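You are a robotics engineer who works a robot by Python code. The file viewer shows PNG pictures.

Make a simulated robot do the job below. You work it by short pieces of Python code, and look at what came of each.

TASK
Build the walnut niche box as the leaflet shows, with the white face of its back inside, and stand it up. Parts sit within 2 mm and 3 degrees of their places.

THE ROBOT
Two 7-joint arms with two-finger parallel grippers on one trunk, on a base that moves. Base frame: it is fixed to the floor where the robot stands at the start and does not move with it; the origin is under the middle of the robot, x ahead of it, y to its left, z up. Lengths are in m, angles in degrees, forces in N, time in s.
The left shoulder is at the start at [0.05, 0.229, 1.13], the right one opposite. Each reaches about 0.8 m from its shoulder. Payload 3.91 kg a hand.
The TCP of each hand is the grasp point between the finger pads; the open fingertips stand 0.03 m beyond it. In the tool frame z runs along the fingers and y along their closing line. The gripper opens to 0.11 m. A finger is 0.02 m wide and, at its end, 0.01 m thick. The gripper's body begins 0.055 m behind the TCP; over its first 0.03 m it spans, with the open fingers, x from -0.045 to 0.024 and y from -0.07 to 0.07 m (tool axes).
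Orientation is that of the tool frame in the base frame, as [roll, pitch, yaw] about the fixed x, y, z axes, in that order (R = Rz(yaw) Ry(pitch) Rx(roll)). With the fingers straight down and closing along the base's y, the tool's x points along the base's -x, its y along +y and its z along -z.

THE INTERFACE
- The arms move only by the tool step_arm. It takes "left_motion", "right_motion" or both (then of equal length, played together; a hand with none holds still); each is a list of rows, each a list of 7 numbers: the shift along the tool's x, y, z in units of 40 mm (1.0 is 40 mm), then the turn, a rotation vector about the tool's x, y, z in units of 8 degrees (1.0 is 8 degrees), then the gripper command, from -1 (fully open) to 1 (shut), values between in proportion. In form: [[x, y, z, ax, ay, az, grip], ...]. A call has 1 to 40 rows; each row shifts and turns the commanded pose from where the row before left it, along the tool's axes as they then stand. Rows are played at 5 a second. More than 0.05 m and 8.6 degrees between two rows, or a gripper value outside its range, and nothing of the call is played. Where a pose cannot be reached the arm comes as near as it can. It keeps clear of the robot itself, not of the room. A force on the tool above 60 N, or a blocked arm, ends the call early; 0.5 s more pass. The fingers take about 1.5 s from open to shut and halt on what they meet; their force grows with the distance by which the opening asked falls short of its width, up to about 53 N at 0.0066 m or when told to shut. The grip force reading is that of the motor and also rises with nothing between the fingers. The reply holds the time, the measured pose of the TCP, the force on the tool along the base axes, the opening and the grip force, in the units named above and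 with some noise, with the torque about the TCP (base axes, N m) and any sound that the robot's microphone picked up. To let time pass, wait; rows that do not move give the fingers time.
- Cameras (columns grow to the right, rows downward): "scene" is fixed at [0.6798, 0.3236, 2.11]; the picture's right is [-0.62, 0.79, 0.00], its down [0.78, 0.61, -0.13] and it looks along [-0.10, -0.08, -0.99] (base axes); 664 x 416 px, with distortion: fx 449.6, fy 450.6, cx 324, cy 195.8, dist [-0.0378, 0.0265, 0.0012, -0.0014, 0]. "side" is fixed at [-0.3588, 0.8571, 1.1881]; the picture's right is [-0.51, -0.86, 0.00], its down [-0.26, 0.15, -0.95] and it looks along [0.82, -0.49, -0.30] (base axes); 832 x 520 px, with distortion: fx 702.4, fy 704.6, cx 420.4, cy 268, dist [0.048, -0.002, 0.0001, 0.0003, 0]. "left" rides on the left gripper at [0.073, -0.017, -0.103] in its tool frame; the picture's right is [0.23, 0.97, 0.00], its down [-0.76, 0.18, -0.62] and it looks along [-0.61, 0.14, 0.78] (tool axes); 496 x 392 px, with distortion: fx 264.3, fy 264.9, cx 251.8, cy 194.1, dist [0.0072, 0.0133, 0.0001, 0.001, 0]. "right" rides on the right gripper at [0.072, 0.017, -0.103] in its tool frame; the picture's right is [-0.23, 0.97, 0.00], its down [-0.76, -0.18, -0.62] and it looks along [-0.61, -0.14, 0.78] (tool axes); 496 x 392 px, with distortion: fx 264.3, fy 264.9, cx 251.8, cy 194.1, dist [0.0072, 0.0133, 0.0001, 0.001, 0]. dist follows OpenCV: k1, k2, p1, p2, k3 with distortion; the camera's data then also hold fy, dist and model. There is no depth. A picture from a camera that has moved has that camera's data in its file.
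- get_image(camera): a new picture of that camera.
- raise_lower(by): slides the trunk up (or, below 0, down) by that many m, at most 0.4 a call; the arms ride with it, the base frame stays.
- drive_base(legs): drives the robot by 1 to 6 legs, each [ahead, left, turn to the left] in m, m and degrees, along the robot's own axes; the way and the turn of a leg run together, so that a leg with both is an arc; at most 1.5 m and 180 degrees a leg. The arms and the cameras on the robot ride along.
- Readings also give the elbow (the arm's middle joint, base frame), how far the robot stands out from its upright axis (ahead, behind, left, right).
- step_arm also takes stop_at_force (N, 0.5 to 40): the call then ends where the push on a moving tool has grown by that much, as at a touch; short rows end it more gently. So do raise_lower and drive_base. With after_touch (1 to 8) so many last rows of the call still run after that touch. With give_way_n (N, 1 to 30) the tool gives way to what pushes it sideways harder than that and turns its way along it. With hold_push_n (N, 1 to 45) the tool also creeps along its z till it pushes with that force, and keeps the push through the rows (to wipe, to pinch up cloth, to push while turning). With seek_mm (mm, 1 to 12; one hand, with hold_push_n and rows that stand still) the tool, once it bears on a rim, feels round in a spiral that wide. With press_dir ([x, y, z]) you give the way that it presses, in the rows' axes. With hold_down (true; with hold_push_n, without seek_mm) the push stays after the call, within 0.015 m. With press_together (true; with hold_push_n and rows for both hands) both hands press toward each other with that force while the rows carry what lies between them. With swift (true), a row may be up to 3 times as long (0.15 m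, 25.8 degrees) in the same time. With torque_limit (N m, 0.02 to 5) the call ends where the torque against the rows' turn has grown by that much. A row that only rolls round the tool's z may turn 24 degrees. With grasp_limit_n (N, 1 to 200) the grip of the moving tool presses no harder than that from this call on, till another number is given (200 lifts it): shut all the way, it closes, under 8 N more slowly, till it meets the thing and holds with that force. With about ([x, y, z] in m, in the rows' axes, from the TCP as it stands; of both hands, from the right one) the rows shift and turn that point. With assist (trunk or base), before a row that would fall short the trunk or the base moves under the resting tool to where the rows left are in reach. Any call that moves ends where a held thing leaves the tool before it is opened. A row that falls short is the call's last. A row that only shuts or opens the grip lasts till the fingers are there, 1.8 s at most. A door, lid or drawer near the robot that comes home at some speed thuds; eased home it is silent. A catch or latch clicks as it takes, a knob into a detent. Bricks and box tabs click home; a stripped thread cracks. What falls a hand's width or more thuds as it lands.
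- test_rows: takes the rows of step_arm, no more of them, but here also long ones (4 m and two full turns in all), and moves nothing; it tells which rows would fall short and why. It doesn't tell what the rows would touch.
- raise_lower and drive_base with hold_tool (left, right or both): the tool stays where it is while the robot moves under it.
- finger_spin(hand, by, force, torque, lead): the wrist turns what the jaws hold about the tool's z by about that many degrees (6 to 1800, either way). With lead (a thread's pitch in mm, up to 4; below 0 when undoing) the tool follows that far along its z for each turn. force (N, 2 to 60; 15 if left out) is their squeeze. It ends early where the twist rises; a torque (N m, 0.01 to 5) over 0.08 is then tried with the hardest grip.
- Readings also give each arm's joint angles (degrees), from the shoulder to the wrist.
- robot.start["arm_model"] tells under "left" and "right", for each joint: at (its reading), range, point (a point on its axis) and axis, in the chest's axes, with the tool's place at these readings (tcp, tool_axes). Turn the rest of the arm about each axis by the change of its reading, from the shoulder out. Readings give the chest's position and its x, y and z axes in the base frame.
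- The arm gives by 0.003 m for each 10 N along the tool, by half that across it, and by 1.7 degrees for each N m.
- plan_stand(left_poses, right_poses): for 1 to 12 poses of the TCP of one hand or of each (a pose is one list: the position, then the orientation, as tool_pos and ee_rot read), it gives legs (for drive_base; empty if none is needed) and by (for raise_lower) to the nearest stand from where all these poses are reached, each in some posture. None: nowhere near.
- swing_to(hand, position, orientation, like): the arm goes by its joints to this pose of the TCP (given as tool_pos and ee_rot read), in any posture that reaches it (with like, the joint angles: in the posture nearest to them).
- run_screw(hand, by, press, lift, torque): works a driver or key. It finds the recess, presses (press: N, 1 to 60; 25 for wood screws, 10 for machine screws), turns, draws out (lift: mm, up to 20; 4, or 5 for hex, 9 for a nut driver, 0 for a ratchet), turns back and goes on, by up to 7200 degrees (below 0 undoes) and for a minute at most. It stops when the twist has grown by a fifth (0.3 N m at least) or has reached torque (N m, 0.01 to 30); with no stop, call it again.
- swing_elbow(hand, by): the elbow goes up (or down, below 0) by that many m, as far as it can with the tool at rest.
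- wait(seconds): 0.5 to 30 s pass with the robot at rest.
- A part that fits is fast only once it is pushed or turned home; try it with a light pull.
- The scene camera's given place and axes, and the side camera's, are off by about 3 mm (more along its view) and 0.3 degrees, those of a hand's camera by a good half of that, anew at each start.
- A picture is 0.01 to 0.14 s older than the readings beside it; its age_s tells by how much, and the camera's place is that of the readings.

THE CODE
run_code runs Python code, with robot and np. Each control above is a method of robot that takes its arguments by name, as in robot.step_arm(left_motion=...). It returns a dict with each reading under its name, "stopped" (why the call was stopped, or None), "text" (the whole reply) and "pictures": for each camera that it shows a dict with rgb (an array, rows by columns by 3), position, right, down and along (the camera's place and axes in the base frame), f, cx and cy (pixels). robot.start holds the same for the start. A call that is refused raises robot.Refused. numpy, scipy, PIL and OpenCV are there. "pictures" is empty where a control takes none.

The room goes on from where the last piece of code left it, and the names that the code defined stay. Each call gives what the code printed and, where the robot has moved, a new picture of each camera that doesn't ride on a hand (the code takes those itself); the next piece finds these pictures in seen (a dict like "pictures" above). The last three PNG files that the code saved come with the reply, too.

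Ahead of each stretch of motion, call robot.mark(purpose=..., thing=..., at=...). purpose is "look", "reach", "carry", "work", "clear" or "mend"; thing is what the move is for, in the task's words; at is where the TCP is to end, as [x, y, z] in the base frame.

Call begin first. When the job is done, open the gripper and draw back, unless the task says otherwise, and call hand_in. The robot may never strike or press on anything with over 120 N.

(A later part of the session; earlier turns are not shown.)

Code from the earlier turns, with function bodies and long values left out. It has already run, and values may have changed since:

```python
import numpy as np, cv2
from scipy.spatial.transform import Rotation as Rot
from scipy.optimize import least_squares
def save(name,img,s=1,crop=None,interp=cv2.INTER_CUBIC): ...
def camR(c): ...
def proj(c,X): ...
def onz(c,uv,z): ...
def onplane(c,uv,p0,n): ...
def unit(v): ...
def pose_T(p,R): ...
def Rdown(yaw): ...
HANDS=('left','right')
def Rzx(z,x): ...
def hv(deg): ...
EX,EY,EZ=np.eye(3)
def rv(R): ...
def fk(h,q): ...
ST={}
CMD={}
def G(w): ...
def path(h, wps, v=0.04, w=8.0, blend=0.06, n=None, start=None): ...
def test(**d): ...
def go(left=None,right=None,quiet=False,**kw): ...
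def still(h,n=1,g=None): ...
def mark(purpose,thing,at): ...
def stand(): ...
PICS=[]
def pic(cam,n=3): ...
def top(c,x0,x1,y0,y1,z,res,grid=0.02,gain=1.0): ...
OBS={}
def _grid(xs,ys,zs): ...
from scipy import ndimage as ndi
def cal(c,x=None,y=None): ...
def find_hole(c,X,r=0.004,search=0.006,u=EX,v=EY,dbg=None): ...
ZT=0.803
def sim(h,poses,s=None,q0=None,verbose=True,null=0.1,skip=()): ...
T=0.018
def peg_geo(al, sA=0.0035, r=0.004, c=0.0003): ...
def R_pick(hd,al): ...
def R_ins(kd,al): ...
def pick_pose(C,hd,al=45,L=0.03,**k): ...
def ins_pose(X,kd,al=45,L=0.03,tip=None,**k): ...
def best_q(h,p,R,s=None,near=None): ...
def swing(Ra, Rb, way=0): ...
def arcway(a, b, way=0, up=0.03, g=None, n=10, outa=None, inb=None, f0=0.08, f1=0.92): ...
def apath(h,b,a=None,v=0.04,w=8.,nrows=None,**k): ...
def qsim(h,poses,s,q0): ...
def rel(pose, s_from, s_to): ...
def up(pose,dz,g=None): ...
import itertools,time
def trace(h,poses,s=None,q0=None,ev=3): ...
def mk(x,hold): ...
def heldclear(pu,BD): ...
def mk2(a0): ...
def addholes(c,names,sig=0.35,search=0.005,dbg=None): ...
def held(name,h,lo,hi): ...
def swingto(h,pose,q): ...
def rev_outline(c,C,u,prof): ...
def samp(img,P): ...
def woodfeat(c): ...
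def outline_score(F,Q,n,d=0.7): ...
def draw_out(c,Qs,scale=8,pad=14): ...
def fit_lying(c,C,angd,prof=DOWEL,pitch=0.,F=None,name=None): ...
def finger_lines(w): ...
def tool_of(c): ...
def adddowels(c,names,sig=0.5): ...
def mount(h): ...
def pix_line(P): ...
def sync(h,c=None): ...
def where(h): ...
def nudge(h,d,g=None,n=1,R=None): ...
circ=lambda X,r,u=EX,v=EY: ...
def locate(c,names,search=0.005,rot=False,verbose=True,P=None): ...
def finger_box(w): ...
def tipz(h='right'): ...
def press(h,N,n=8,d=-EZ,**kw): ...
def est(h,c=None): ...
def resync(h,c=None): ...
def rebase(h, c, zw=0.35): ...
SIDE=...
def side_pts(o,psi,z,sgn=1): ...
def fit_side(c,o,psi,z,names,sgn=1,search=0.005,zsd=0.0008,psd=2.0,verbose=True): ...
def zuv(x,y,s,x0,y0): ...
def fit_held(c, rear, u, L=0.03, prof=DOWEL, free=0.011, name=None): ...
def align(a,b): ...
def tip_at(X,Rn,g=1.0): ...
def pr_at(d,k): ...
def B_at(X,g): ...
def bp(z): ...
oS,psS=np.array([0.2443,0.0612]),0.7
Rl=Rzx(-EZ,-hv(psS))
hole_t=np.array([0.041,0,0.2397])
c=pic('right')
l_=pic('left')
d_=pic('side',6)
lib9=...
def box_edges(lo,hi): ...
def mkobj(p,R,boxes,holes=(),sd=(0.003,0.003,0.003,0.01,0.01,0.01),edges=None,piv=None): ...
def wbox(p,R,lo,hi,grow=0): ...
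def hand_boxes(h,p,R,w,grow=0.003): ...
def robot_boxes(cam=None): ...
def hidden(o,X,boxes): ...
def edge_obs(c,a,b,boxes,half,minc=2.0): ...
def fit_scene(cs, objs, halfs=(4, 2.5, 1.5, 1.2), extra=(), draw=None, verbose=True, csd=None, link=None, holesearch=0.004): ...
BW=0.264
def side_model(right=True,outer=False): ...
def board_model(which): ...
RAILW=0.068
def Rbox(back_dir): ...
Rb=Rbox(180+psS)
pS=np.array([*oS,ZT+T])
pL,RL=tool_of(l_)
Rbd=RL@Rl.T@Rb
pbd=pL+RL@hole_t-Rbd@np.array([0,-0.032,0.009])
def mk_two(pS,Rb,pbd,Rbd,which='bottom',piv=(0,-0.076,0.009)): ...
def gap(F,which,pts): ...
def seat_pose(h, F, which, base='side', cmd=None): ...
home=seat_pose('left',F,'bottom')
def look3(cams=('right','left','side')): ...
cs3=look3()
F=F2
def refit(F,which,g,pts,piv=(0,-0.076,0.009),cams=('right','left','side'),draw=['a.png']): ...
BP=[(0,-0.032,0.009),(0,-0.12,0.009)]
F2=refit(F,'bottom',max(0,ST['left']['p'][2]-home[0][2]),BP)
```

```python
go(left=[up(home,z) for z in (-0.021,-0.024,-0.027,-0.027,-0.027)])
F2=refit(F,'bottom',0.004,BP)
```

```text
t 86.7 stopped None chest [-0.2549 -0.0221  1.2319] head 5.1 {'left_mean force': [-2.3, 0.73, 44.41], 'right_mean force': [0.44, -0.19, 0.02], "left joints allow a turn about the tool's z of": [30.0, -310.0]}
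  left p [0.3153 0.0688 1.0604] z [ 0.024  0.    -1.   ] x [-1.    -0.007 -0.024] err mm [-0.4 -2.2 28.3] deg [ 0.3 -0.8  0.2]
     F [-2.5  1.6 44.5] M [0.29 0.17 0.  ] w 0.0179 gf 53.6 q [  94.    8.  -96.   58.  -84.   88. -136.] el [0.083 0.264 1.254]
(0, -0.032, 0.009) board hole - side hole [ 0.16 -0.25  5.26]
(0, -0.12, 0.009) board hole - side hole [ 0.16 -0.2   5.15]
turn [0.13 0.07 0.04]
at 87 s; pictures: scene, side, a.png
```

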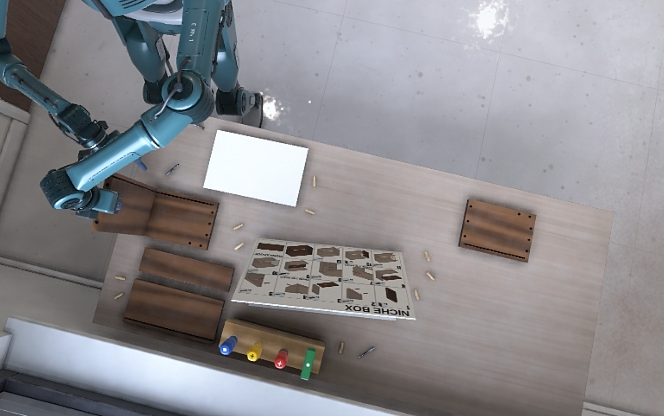

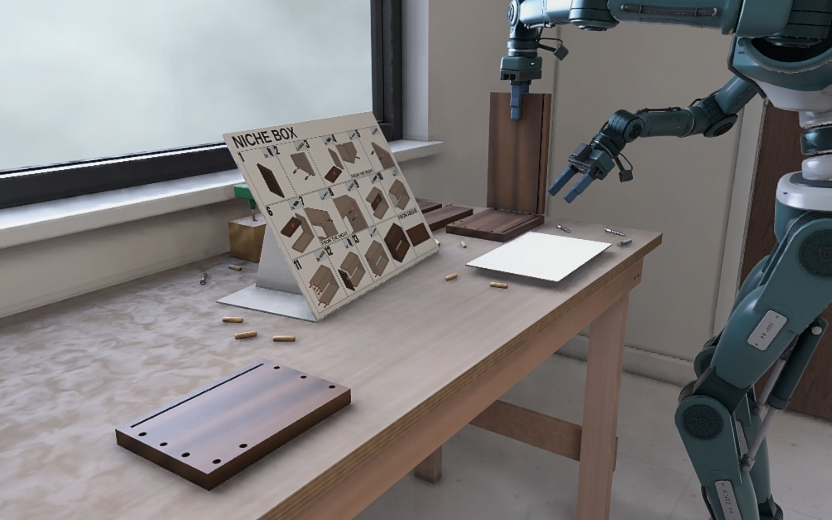

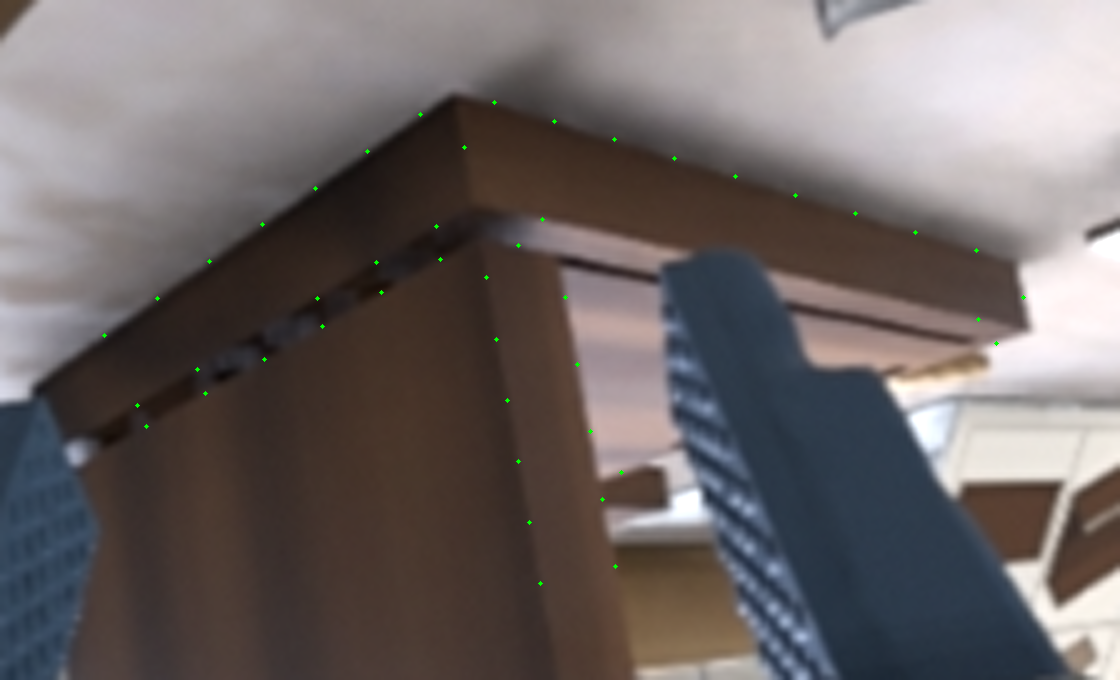

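```python
F=F2; pS,Rb=F['side']; print(pS,rv(Rb@Rbox(180).T))
def setobs(name,p,R,boxes):
    for i,(lo,hi) in enumerate(boxes): OBS[name+(str(i) if i else '')]=wbox(p,R,lo,hi)
OBS.pop('dw8',None); setobs('sideR',pS,Rb,side_model()[0]); setobs('bottom',*F['bottom'],board_model('bottom')[0])
def bx(p,R,v): return p+R@np.asarray(v,float)
Rgr=Rzx(-Rb[:,1],EZ); gpos=bx(*F['bottom'],(-0.085,-0.024,0.009)); print(gpos)
pre=(gpos-0.075*Rgr[:,2],Rgr,G(0.05))
pl=[up(home,z) for z in (-0.02,-0.012,-0.006,-0.002)]
for way in (0,1):
    pr=apath('right',pre,way=way,outa=[-0.04,-0.02,0.05],inb=[-0.05,0,0.02]); pin=path('right',[(gpos,Rgr,G(0.035))],start=pre,v=0.03)
    print(way); sim('right',pr); test(right=pr+pin)
```

```text
[0.2434 0.0615 0.8181] [-0.0014 -0.0021  0.2732]
[0.2677 0.0701 0.9083]
0
 sim right 23 err 0.0000 margin 24 jump 6 {'arm': (0.058, 'f:table', 22), 'hand': (0.063, 'h:table', 22), 'finger': (0.026, 'f:bottom', 22)} q [ 34.   2. -91.  81. -55. -89. -80.] el [-0.01 -0.22  0.98]
test(27 rows): every row is in reach
1
 sim right 28 err 0.1847 margin 2 jump 160 {'arm': (0.04, 'w:table', 21), 'hand': (0.063, 'h:table', 27), 'finger': (0.026, 'f:bottom', 27)} q [  4.  -8. -53.  81.  89.  58.  90.] el [-0.16 -0.19  0.93]
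test(32 rows): right hand would fall short: row 19, 20, 21, 22, 23, 24, 25, 26, 27, 28 (row 19: the arm would meet the robot's body; short by 0.004 m and 8.0 degrees; another posture of the arm reaches the last pose; with assist the robot looks for a place from which the rows are in reach)
at 87 s; pictures: scene, side
```

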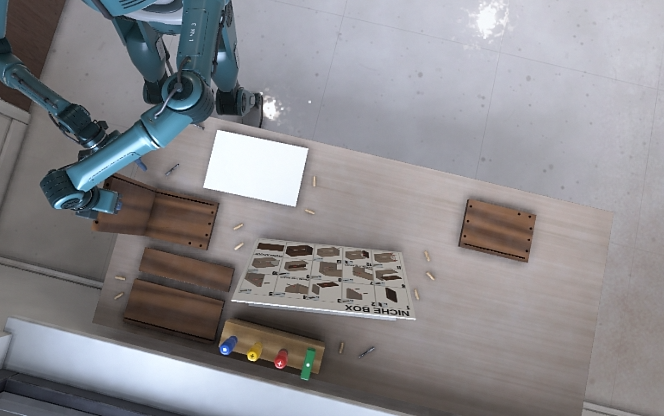

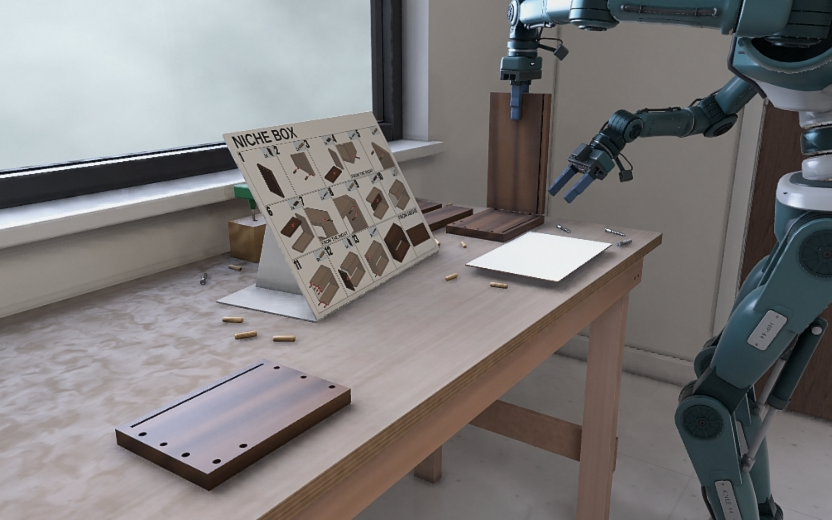

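```python
pr=apath('right',pre,way=0,outa=[-0.04,-0.02,0.05],inb=[-0.05,0,0.02])
mark('reach','bottom board',gpos); go(left=pl,right=pr+[pr[-1]]*2)
cs3=look3(); F2,cc3=fit_scene(cs3,mk_two(*F['side'],*F['bottom']),draw=['a.png'],extra=[OBS['back']]); gap(F2,'bottom',BP)
p,R=tool_of(cs3[0]); p=p+cc3[0]['position']-cal(cs3[0])['position']; print('hand in board frame',F2['bottom'][1].T@(p-F2['bottom'][0]),rv(R@Rzx(-F2['bottom'][1][:,1],-F2['bottom'][1][:,0]).T), (p-CMD['right'][0])*1e3)
```

```text
t 91.8 stopped None chest [-0.2506 -0.022   1.2312] head 5.1 {'left_mean force': [-1.47, 0.09, 3.61], 'right_mean force': [0.75, 0.49, -0.3], "left joints allow a turn about the tool's z of": [30.0, -310.0], "right joints allow a turn about the tool's z of": [260.0, -130.0]}
  left p [0.3174 0.0701 1.0594] z [ 0.019  0.    -1.   ] x [-1.    -0.007 -0.019] err mm [ 1.7 -0.9  2.3] deg [ 0.3 -0.5  0.2]
     F [-1.6  0.1  3.9] M [ 0.05 -0.41  0.02] w 0.0176 gf 52.5 q [  95.    9.  -96.   58.  -84.   88. -135.] el [0.084 0.267 1.255]
  right p [0.1942 0.0707 0.9092] z [ 1.     0.002 -0.002] x [ 0.002 -0.001  1.   ] err mm [1.5 0.9 0.9] deg [ 0.   0.1 -0.1]
     F [ 0.   0.5 -0.9] M [ 0.02 -0.01  0.02] w 0.0502 gf 0.1 q [  54.   -2. -116.   82.  -29. -104.  -65.] el [ 0.06  -0.192  1.043]
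side moved [-0.2  0.2  0.1] [-0.    0.    0.08] sd [0.5 0.5 0.3] [0.01 0.01 0.06]
bottom moved [-0.3  0.2  0.2] [-0.02  0.31  0.16] sd [0.6 0.5 0.4] [0.05 0.08 0.06]
 relative sd [0.32 0.15 0.24]
 cams [('right', [0.4, -0.6, -1.0]), ('left', [0.2, 0.5, 0.9]), ('side', [-0.8, 0.0, -0.3])]
 fits [('right', 'side', 19, 0.6), ('right', 'bottom', 45, 0.3), ('left', 'side', 53, 0.4), ('left', 'bottom', 44, 0.4), ('side', 'side', 37, 0.6), ('side', 'bottom', 33, 0.4)]
(0, -0.032, 0.009) board hole - side hole [ 0.07 -0.32  5.61]
(0, -0.12, 0.009) board hole - side hole [ 0.06 -0.15  5.03]
turn [0.1  0.38 0.11]
hand in board frame [-0.0836  0.0514  0.01  ] [-0.0204 -0.2866 -0.2643] [-0.2445  0.8504 -0.4586]
at 92 s; pictures: scene, side, a.png
```

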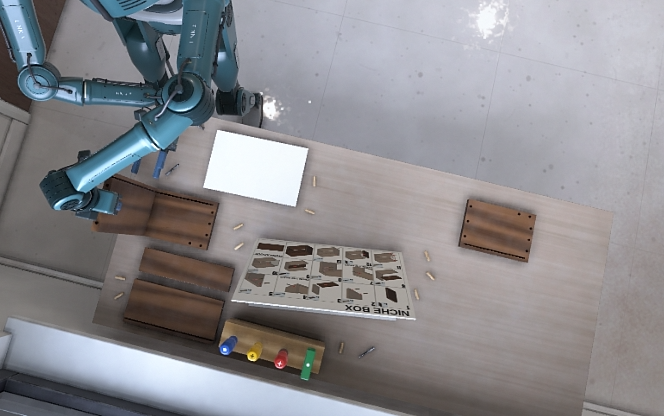

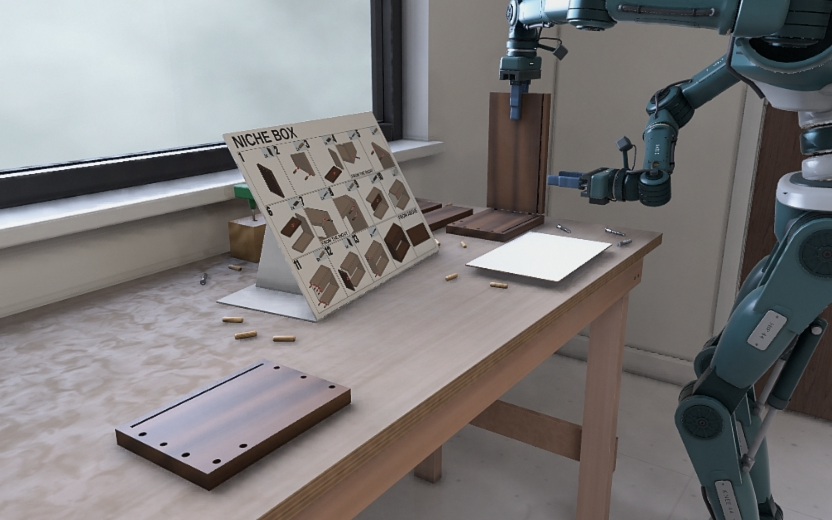

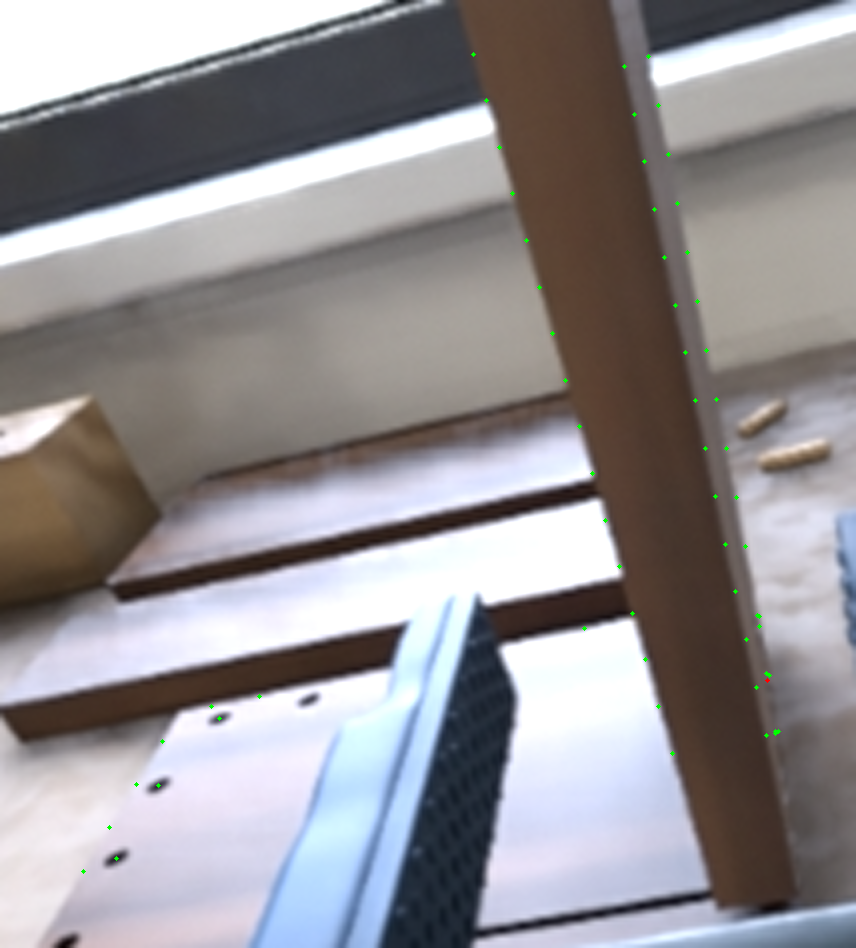

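```python
F=F2
g2=(gpos+[0,-0.001,0],Rgr,G(0.03))
go(right=path('right',[g2],v=0.03)+[(g2[0],Rgr,1.0)]*3)
mark('work','bottom board',up(g2,-0.005)[0])
n=8; f=np.r_[np.linspace(0,1,n+1)[1:],1,1]
go(left=[up(home,-0.002-0.025*x) for x in f],right=[up(g2,-0.021*x,1.0) for x in f])
F2=refit(F,'bottom',0.002,BP,draw=[None,None,'a.png']); save('b.png',PICS[-1]['rgb']*1.3,10,(480,190,560,245))
```

```text
t 93.9 stopped None chest [-0.2504 -0.0219  1.2312] head 5.1 {'left_mean force': [-1.13, -1.16, 4.44], 'right_mean force': [0.21, 3.0, -0.19], "right joints allow a turn about the tool's z of": [250.0, -130.0]}
  right p [0.2675 0.07   0.908 ] z [1.    0.011 0.   ] x [-0.    -0.002  1.   ] err mm [-0.1  0.9 -0.3] deg [ 0.1 -0.   0.4]
     F [2.  3.1 0.2] M [0.   0.   0.08] w 0.018 gf 52.6 q [  57.   -2. -113.   71.  -27.  -92.  -62.] el [ 0.07  -0.194  1.056]
t 96.0 stopped None chest [-0.257  -0.023   1.2326] head 5.1 {'left_mean force': [-2.73, 2.95, 37.32], 'right_mean force': [-2.08, -6.42, 31.81], "left joints allow a turn about the tool's z of": [30.0, -310.0], "right joints allow a turn about the tool's z of": [250.0, -130.0]}
  left p [0.3135 0.0704 1.0552] z [ 0.028  0.002 -1.   ] x [-1.    -0.009 -0.028] err mm [-2.2 -0.6 23.1] deg [ 0.4 -1.   0.3]
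     F [-1.   3.3 37.1] M [ 0.21 -0.1   0.04] w 0.0176 gf 53.3 q [  94.    8.  -97.   58.  -84.   86. -135.] el [0.086 0.263 1.254]
  right p [0.267  0.0697 0.9028] z [1.    0.009 0.012] x [-0.012 -0.003  1.   ] err mm [-0.6  0.6 15.5] deg [ 0.2 -0.7  0.3]
     F [-4.4 -3.9 31.4] M [-0.16  0.55  0.26] w 0.018 gf 53.4 q [  56.   -3. -114.   68.  -27.  -91.  -60.] el [ 0.071 -0.185  1.058]
(0, -0.032, 0.009) board hole - side hole [ 0.04 -0.26 -0.09]
(0, -0.12, 0.009) board hole - side hole [ 0.03 -0.18  0.28]
turn [ 0.13 -0.24  0.05]
at 96 s; pictures: scene, side, a.png, b.png
```

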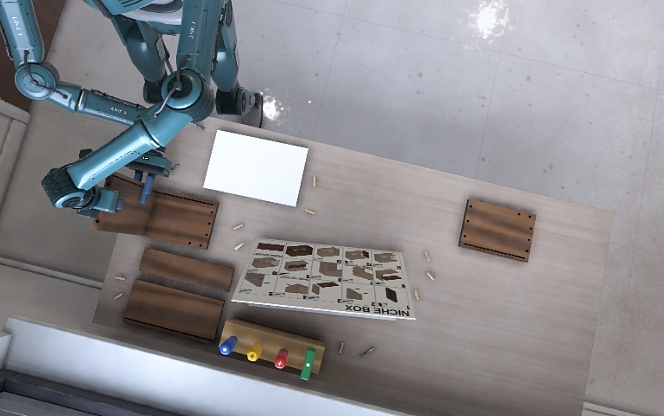

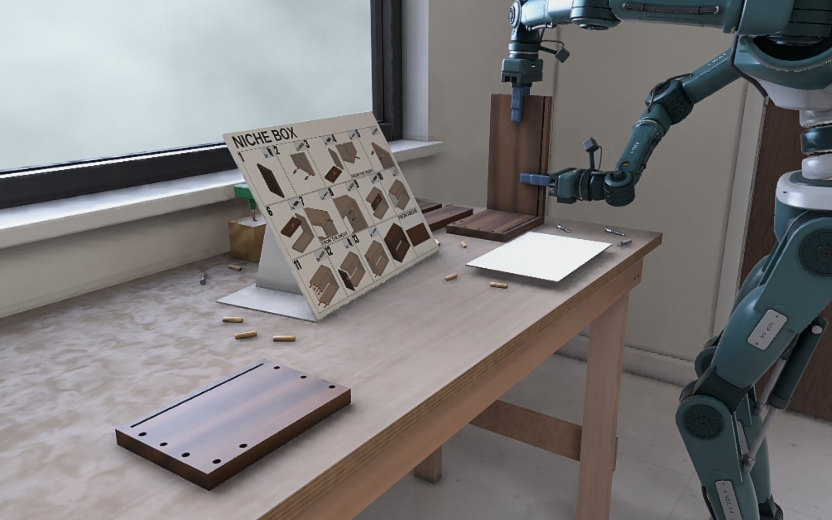

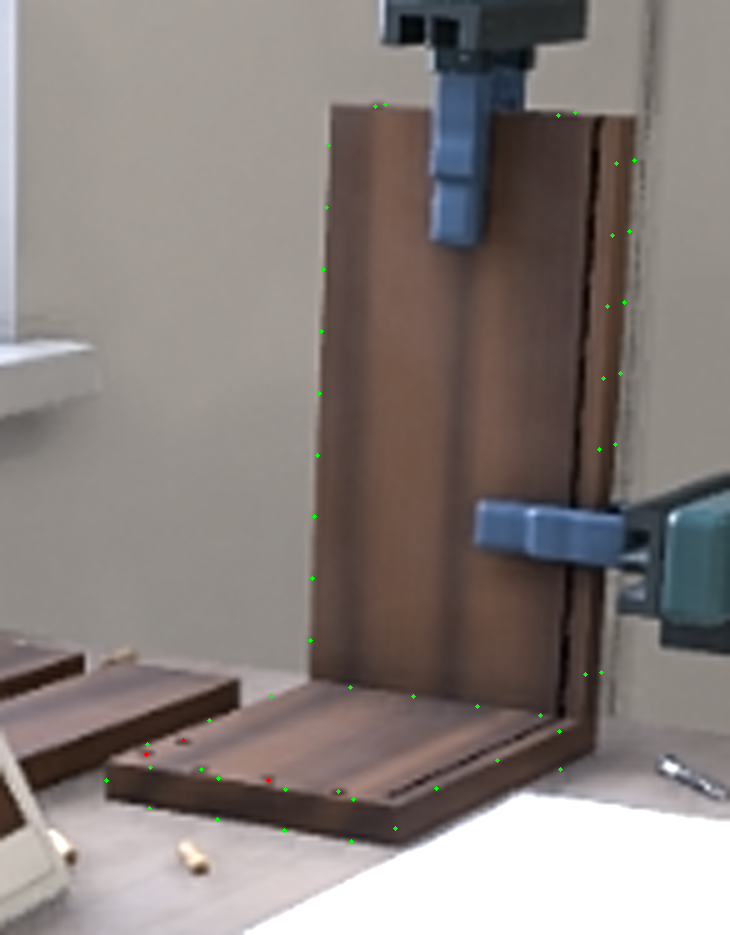

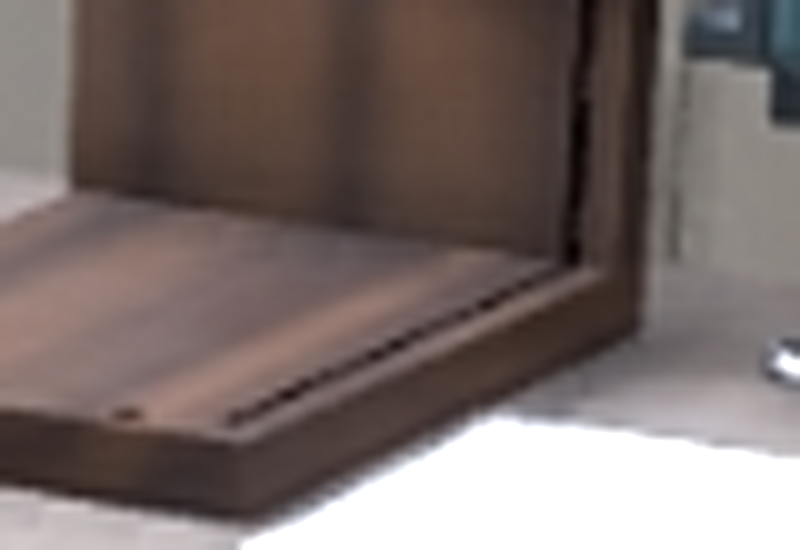

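```python
F=F2
mark('clear','bottom board',up(home,0.06)[0])
go(left=[up(home,z) for z in (-0.02,-0.012,-0.006,-0.003)],right=[up(g2,z,1.0) for z in (-0.016,-0.011,-0.007,-0.005)])
def stand_of(legs):
    x,y,h=stand(); h=np.radians(h)
    for a,l,t in legs:
        x+=a*np.cos(h)-l*np.sin(h); y+=a*np.sin(h)+l*np.cos(h); h+=np.radians(t)
    return round(x,3),round(y,3),round(np.degrees(h))
t0=time.time()
for X in (0.56,0.595,0.62):
    for hand in HANDS:
        o=[]
        for Y in (0.3,0.62,0.95):
            r=robot.plan_stand(**{hand+'_poses':[pose_T([X,Y,0.925],Rdown(0 if hand=='left' else 0))]})
            o.append(None if r['legs'] is None else stand_of(r['legs'])+(r['by'],))
        print(X,hand,o,round(time.time()-t0))
```

```text
t 97.1 stopped None chest [-0.2501 -0.0223  1.2339] head 5.0 {"left joints allow a turn about the tool's z of": [30.0, -310.0], "right joints allow a turn about the tool's z of": [250.0, -130.0]}
  left p [0.3176 0.0697 1.0567] z [ 0.017  0.    -1.   ] x [-1.    -0.013 -0.017] err mm [ 1.9 -1.3  0.6] deg [ 0.3 -0.4  0.5]
     F [ 1.6 -2.3 -2.2] M [ 0.06 -0.39  0.14] w 0.0176 gf 53.2 q [  95.    9.  -97.   58.  -84.   87. -135.] el [0.085 0.264 1.252]
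  right p [0.2686 0.0698 0.903 ] z [ 1.     0.013 -0.   ] x [0. 0. 1.] err mm [ 1.   0.7 -0.3] deg [-0.   0.   0.5]
     F [-2.4  1.1 -0.4] M [-0.12  0.02  0.15] w 0.018 gf 53.5 q [  57.   -3. -114.   70.  -27.  -92.  -61.] el [ 0.074 -0.189  1.056]
0.56 left [(np.float64(0.306), np.float64(-0.35), 5, 0.0), (np.float64(-0.16), np.float64(0.663), -85, -0.3), (np.float64(-0.186), np.float64(0.962), -85, -0.2)] 2
0.56 right [(np.float64(-0.202), np.float64(0.283), 95, -0.1), (np.float64(-0.215), np.float64(0.433), 95, -0.1), (np.float64(-0.18), np.float64(0.887), 65, -0.3)] 4
0.595 left [(np.float64(0.306), np.float64(-0.35), 5, -0.1), (np.float64(-0.16), np.float64(0.663), -85, -0.3), (np.float64(-0.186), np.float64(0.962), -85, -0.2)] 6
0.595 right [(np.float64(-0.202), np.float64(0.283), 95, -0.1), (np.float64(-0.16), np.float64(0.663), 95, -0.3), (np.float64(-0.173), np.float64(0.813), 95, -0.3)] 7
0.62 left [(np.float64(0.306), np.float64(-0.35), -10, -0.1), (np.float64(-0.16), np.float64(0.663), -85, -0.3), (np.float64(-0.186), np.float64(0.962), -85, -0.2)] 10
0.62 right [None, None, None] 12
at 97 s; pictures: scene, side
```

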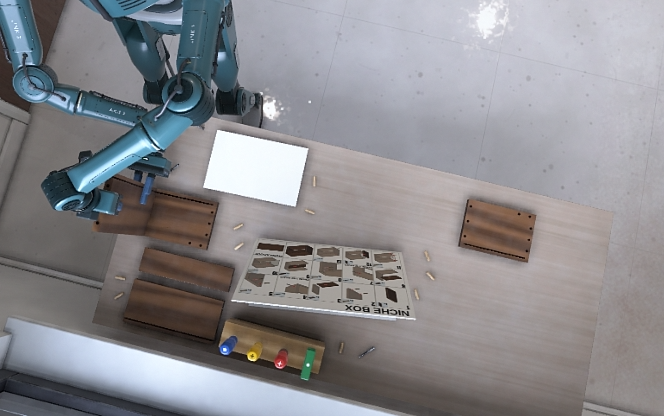

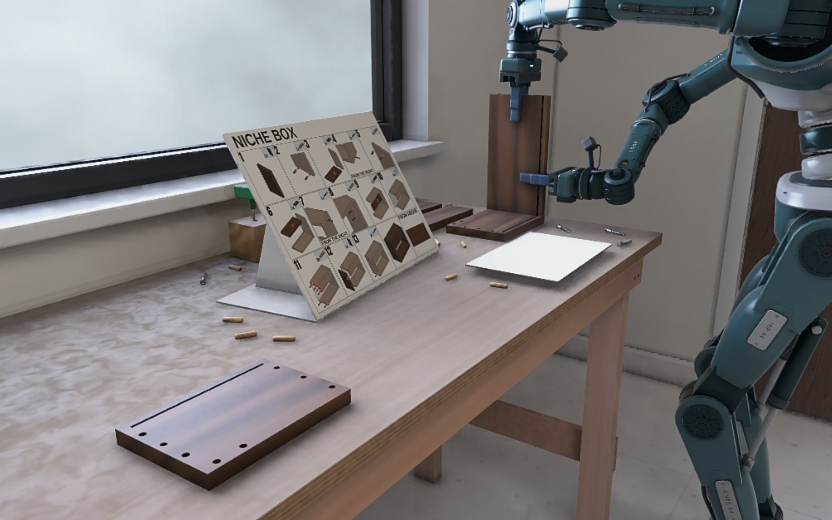

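```python
sc5=[p for p in PICS if p['name']=='scene' and 15<p['t']<18][0]; sdn=[p for p in PICS if p['name']=='side'][-1]
save('a.png',sc5['rgb']*1.4,6,(280,0,470,145)); save('b.png',sdn['rgb']*1.6,2.6,(640,0,832,520))
sn=pic('scene',4); save('c.png',sn['rgb']*1.5,6,(90,0,290,140))
ch,Rc=ST['chest'],ST['Rc']
for nm,uv in (('knee',(703,420)),('knee front',(675,415)),('hip',(828,258)),('pelvis front',(776,192)),('thigh front',(757,270)),('chest front',(726,62))):
    print(nm,[(y,(Rc.T@(onplane(cal(sdn),uv,ch+Rc@[0,y,0],Rc[:,1])-ch*[1,1,0])).round(3)[[0,2]].tolist()) for y in (0,0.08,0.14,0.2)])
```

```text
knee [(0, [0.118, 0.384]), (0.08, [0.111, 0.426]), (0.14, [0.106, 0.457]), (0.2, [0.1, 0.488])]
knee front [(0, [0.177, 0.38]), (0.08, [0.167, 0.422]), (0.14, [0.159, 0.453]), (0.2, [0.152, 0.485])]
hip [(0, [-0.062, 0.789]), (0.08, [-0.06, 0.81]), (0.14, [-0.058, 0.826]), (0.2, [-0.056, 0.841])]
pelvis front [(0, [0.044, 0.909]), (0.08, [0.041, 0.923]), (0.14, [0.038, 0.934]), (0.2, [0.036, 0.945])]
thigh front [(0, [0.055, 0.746]), (0.08, [0.052, 0.769]), (0.14, [0.049, 0.787]), (0.2, [0.046, 0.804])]
chest front [(0, [0.165, 1.152]), (0.08, [0.156, 1.154]), (0.14, [0.149, 1.156]), (0.2, [0.142, 1.157])]
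at 97 s; pictures: a.png, b.png, c.png
```

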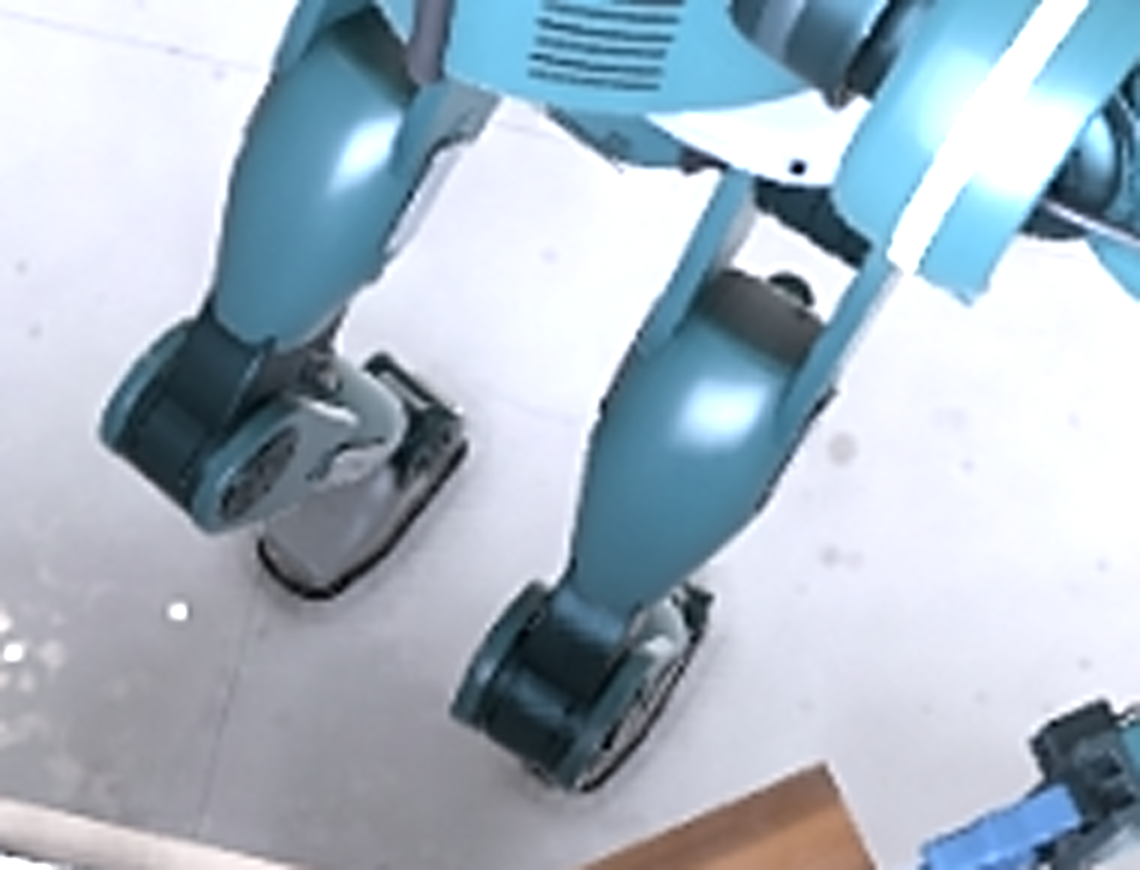

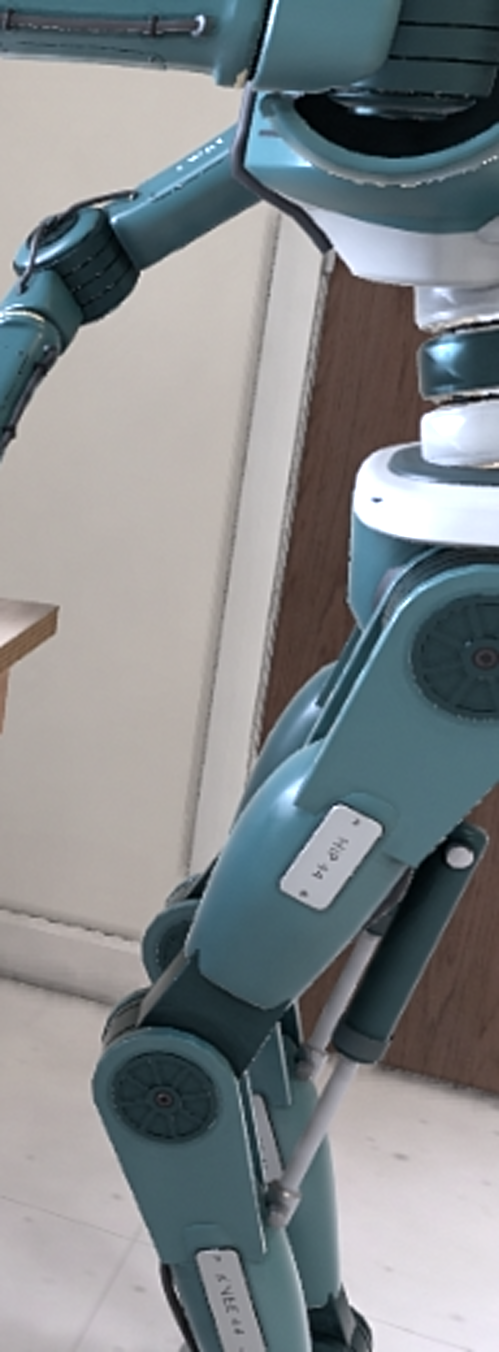

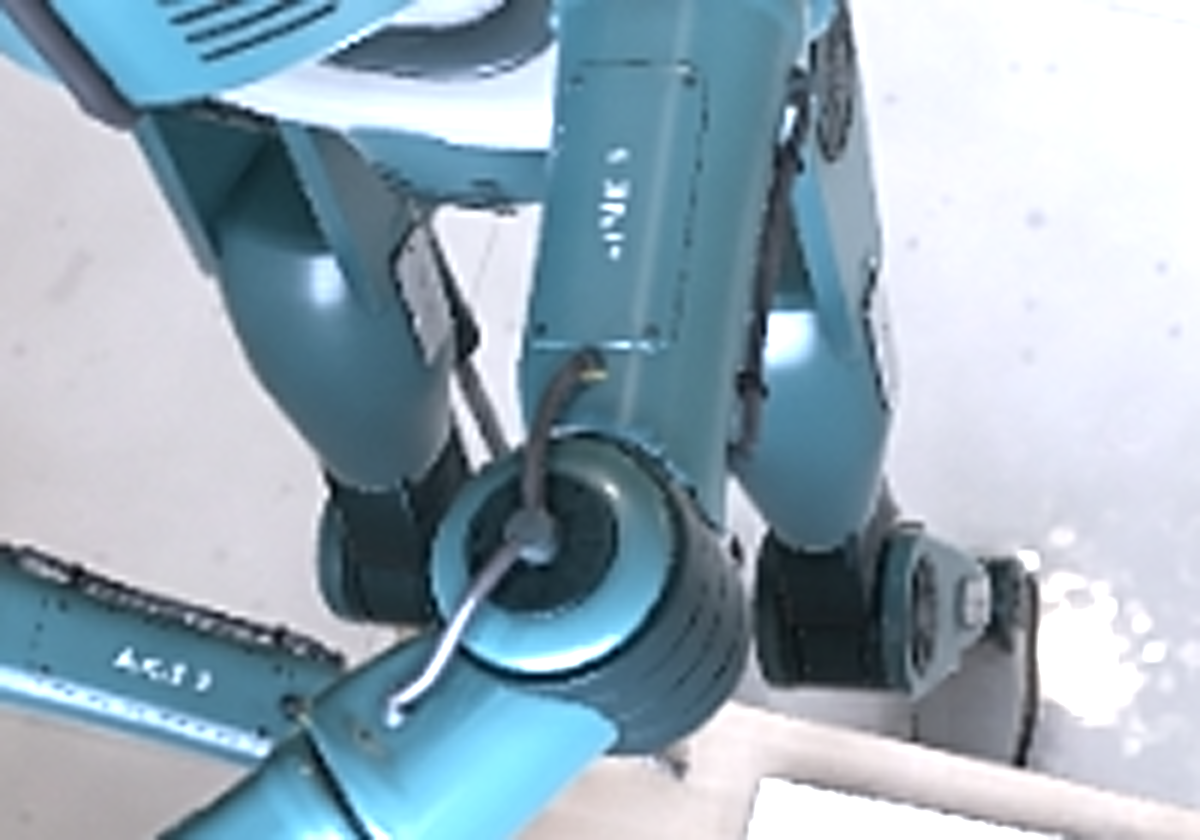

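```python
b14=cal(PICS[14]); save('a.png',top(b14,0.145,0.21,0.07,0.125,ZT+0.0045,0.00007,grid=0.005,gain=1.2))
pd4=[p for p in PICS if p['name']=='right' and 61<p['t']<62][0]
save('b.png',top(cal(pd4),0.01,0.06,0.10,0.175,ZT+0.0045,0.00007,grid=0.005,gain=1.2))
scc=cal(PICS[0]); sdc=cal(PICS[1])
save('c.png',PICS[0]['rgb']*1.3,12,(262,335,332,390))
for nm,uv in (('key dot',(308.5,364.5)),('red',(280,363.2)),('yellow',(252.8,355.2)),('blue',(224.5,349.3))):
    print(nm,[onz(scc,uv,z) for z in (0.935,0.99)])
print('key in rack (side)',[onplane(sdc,zuv(523,352,7,180,170),[0.595,0,0],EX), onplane(sdc,zuv(523,352,7,180,170),[0,0.622,0],EY)], 'neck bottom',onplane(sdc,zuv(512,275,7,180,170),[0,0.622,0],EY),'bar bottom',onplane(sdc,zuv(388,190,7,180,170),[0,0.632,0],EY),'bar top',onplane(sdc,zuv(378,112,7,180,170),[0,0.632,0],EY))
```

```text
key dot [array([0.5932, 0.6182, 0.935 ]), array([0.5801, 0.617 , 0.99  ])]
red [array([0.6064, 0.5477, 0.935 ]), array([0.5927, 0.5499, 0.99  ])]
yellow [array([0.6031, 0.4764, 0.935 ]), array([0.5896, 0.4819, 0.99  ])]
blue [array([0.6055, 0.4033, 0.935 ]), array([0.5919, 0.4123, 0.99  ])]
key in rack (side) [array([0.595 , 0.6115, 0.8697]), array([0.5835, 0.622 , 0.8734])] neck bottom [0.5855 0.622  0.8942] bar bottom [0.6201 0.632  0.9149] bar top [0.6215 0.632  0.9358]
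at 97 s; pictures: a.png, b.png, c.png
```

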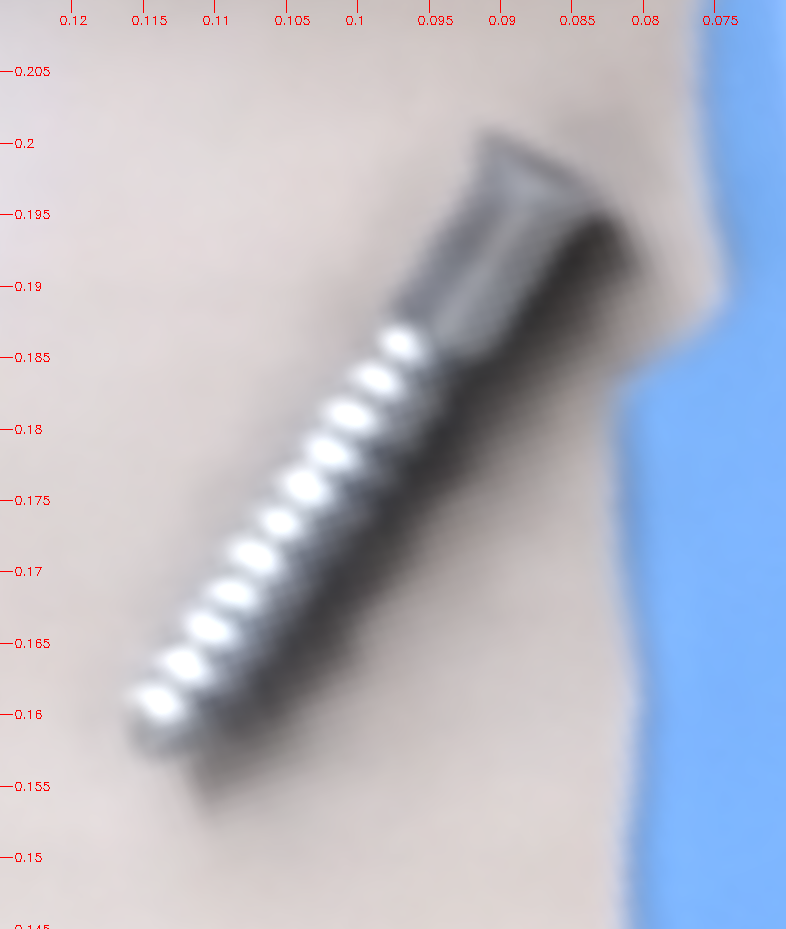

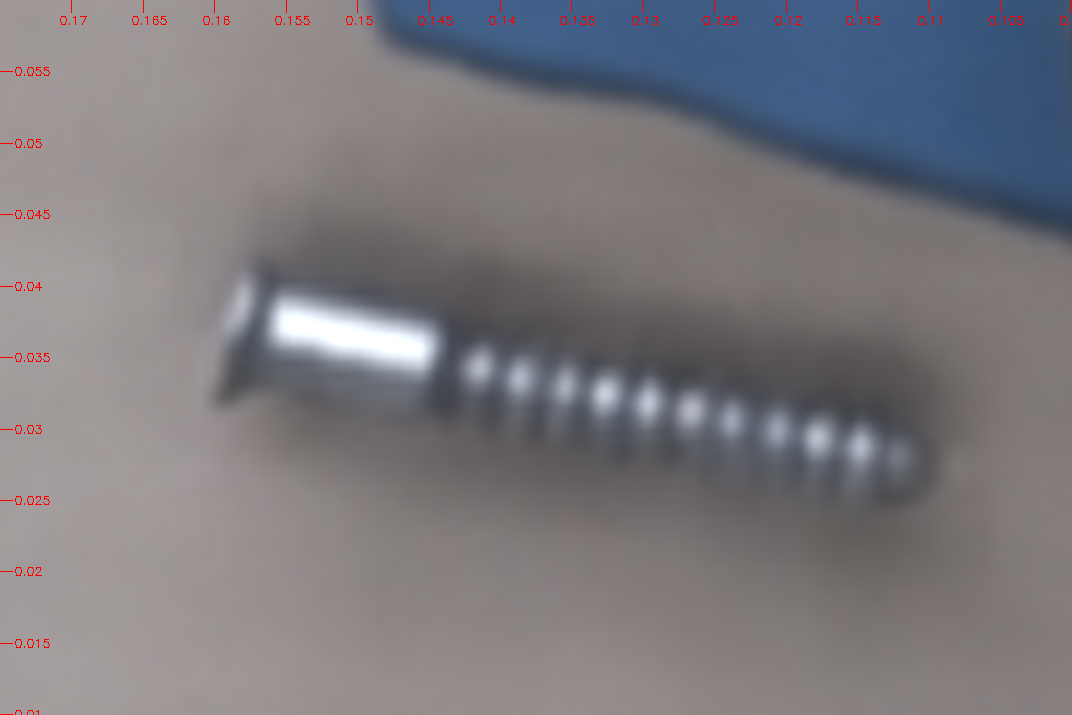

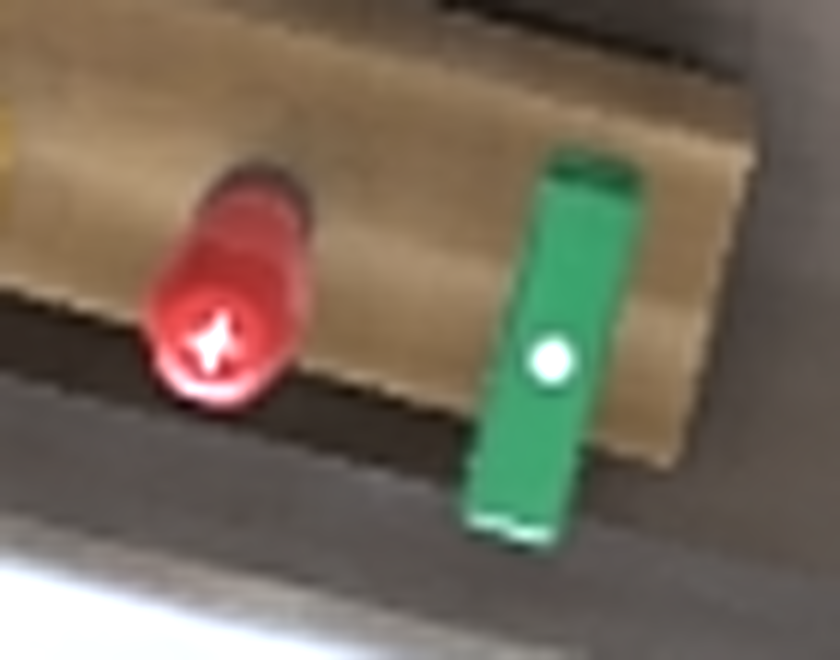

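```python
SCR={'s1':(np.array([0.1985,0.087,ZT+0.005]),146.3),'s3':(np.array([0.0365,0.159,ZT+0.005]),-99.7)}
def screw_pick(head,hd,al=40,sA=0.011):
    rear,u=peg_geo(al,sA=sA,r=0.0046,c=0.0); R=R_pick(hd,al); H=np.array([head[0],head[1],ZT+0.0046]); return H-R@rear,R
pk=screw_pick(*SCR['s1']); lookL=up(pk,0.055,G(0.03))
def LB(R_,p_,parts=('side','bottom')):
    out=[]
    for n in parts:
        lo,hi=(side_model() if n=='side' else board_model(n))[0][0]; out.append(_grid(*[np.linspace(a_,b_,4) for a_,b_ in zip(lo,hi)]))
    return np.vstack(out)@R_.T+p_
# pose of the box in the right hand
pS,Rb=F['side']; inR=(CMD['right'][1].T@(pS-CMD['right'][0]),CMD['right'][1].T@Rb)
def boxat(pose,inh): return pose[0]+pose[1]@inh[0],pose[1]@inh[1]
for k in ('sideR','bottom'): OBS.pop(k,None)
l0=CMD['left']; op=[(l0[0],l0[1],G(0.04))]*1
mid=(np.array([0.22,0.30,1.14]),swing(l0[1],lookL[1])[0](0.3),G(0.03))
pl1=op+path('left',[up(op[0],0.075),mid],start=op[0],blend=0.02)
r0=CMD['right']; pr1=still('right',5)+path('right',[up(r0,0.025)],v=0.008)
sim('left',pl1); test(left=pl1,right=pr1)
mark('clear','bottom board',mid[0]); go(left=pl1,right=pr1+[pr1[-1]]*5)
cs3=look3(('right','side','scene')); pb_,Rb_=boxat(CMD['right'],inR)
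ob=mk_two(pb_,Rb_,pb_,Rb_); ob['side']['sd']=np.array([.002,.002,.002,.01,.01,.01]); ob['bottom']['sd']=ob['side']['sd']
F2,_=fit_scene(cs3,ob,draw=[None,'a.png']); gap(F2,'bottom',BP)
```

```text
sim left 11 err 0.0000 margin 14 jump 6 {'arm': (0.278, 'w:leaflet', 10), 'hand': (0.243, 'h:leaflet', 9), 'finger': (0.225, 'f:rail', 0)} q [ 113.   42. -109.   82.  -73.  101. -158.] el [-0.01  0.42  1.32]
test(11 rows): every row is in reach
t 100.7 stopped None chest [-0.2494 -0.0226  1.2269] head 5.1 {'left_mean force': [-0.46, 0.27, 0.02], 'right_mean force': [-0.21, 0.07, -7.48], "left joints allow a turn about the tool's z of": [10.0, -330.0], "right joints allow a turn about the tool's z of": [260.0, -130.0]}
  left p [0.2196 0.2995 1.1394] z [-0.168  0.117 -0.979] x [-0.97   0.157  0.186] err mm [-0.4 -0.5 -0.6] deg [0.4 0.1 0.3]
     F [ 0.4 -0.1  0.5] M [-0.02 -0.05  0.  ] w 0.0308 gf 0.1 q [ 106.   43.  -97.   82.  -79.  108. -156.] el [-0.008  0.427  1.293]
  right p [0.2699 0.0687 0.9268] z [ 1.     0.007 -0.005] x [ 0.005 -0.002  1.   ] err mm [ 2.2 -0.4 -1.5] deg [0.1 0.3 0.2]
     F [-0.2 -0.2 -8. ] M [-0.27  0.35 -0.01] w 0.018 gf 52.8 q [  60.   -1. -112.   76.  -25.  -94.  -64.] el [ 0.081 -0.199  1.066]
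side moved [ 0.7 -0.8 -1.5] [-0.01  0.6  -0.2 ] sd [0.7 0.6 0.7] [0.15 0.14 0.13]
bottom moved [ 0.8 -1.3 -1.4] [-0.04  0.52 -0.1 ] sd [0.6 0.6 0.6] [0.07 0.08 0.06]
 relative sd [0.51 0.26 0.54]
 cams [('right', [0.8, 0.3, 0.2]), ('side', [-0.9, -0.5, -0.8]), ('scene', [-0.7, 0.6, 1.3])]
 fits [('right', 'side', 11, 0.2), ('right', 'bottom', 39, 0.2), ('side', 'side', 29, 0.4), ('side', 'bottom', 27, 0.4), ('scene', 'side', 21, 0.2), ('scene', 'bottom', 18, 0.2)]
(0, -0.032, 0.009) board hole - side hole [ 0.11 -0.56  0.03]
(0, -0.12, 0.009) board hole - side hole [ 0.11 -0.41  0.14]
turn [-0.03 -0.08  0.1 ]
at 101 s; pictures: scene, side, a.png
```

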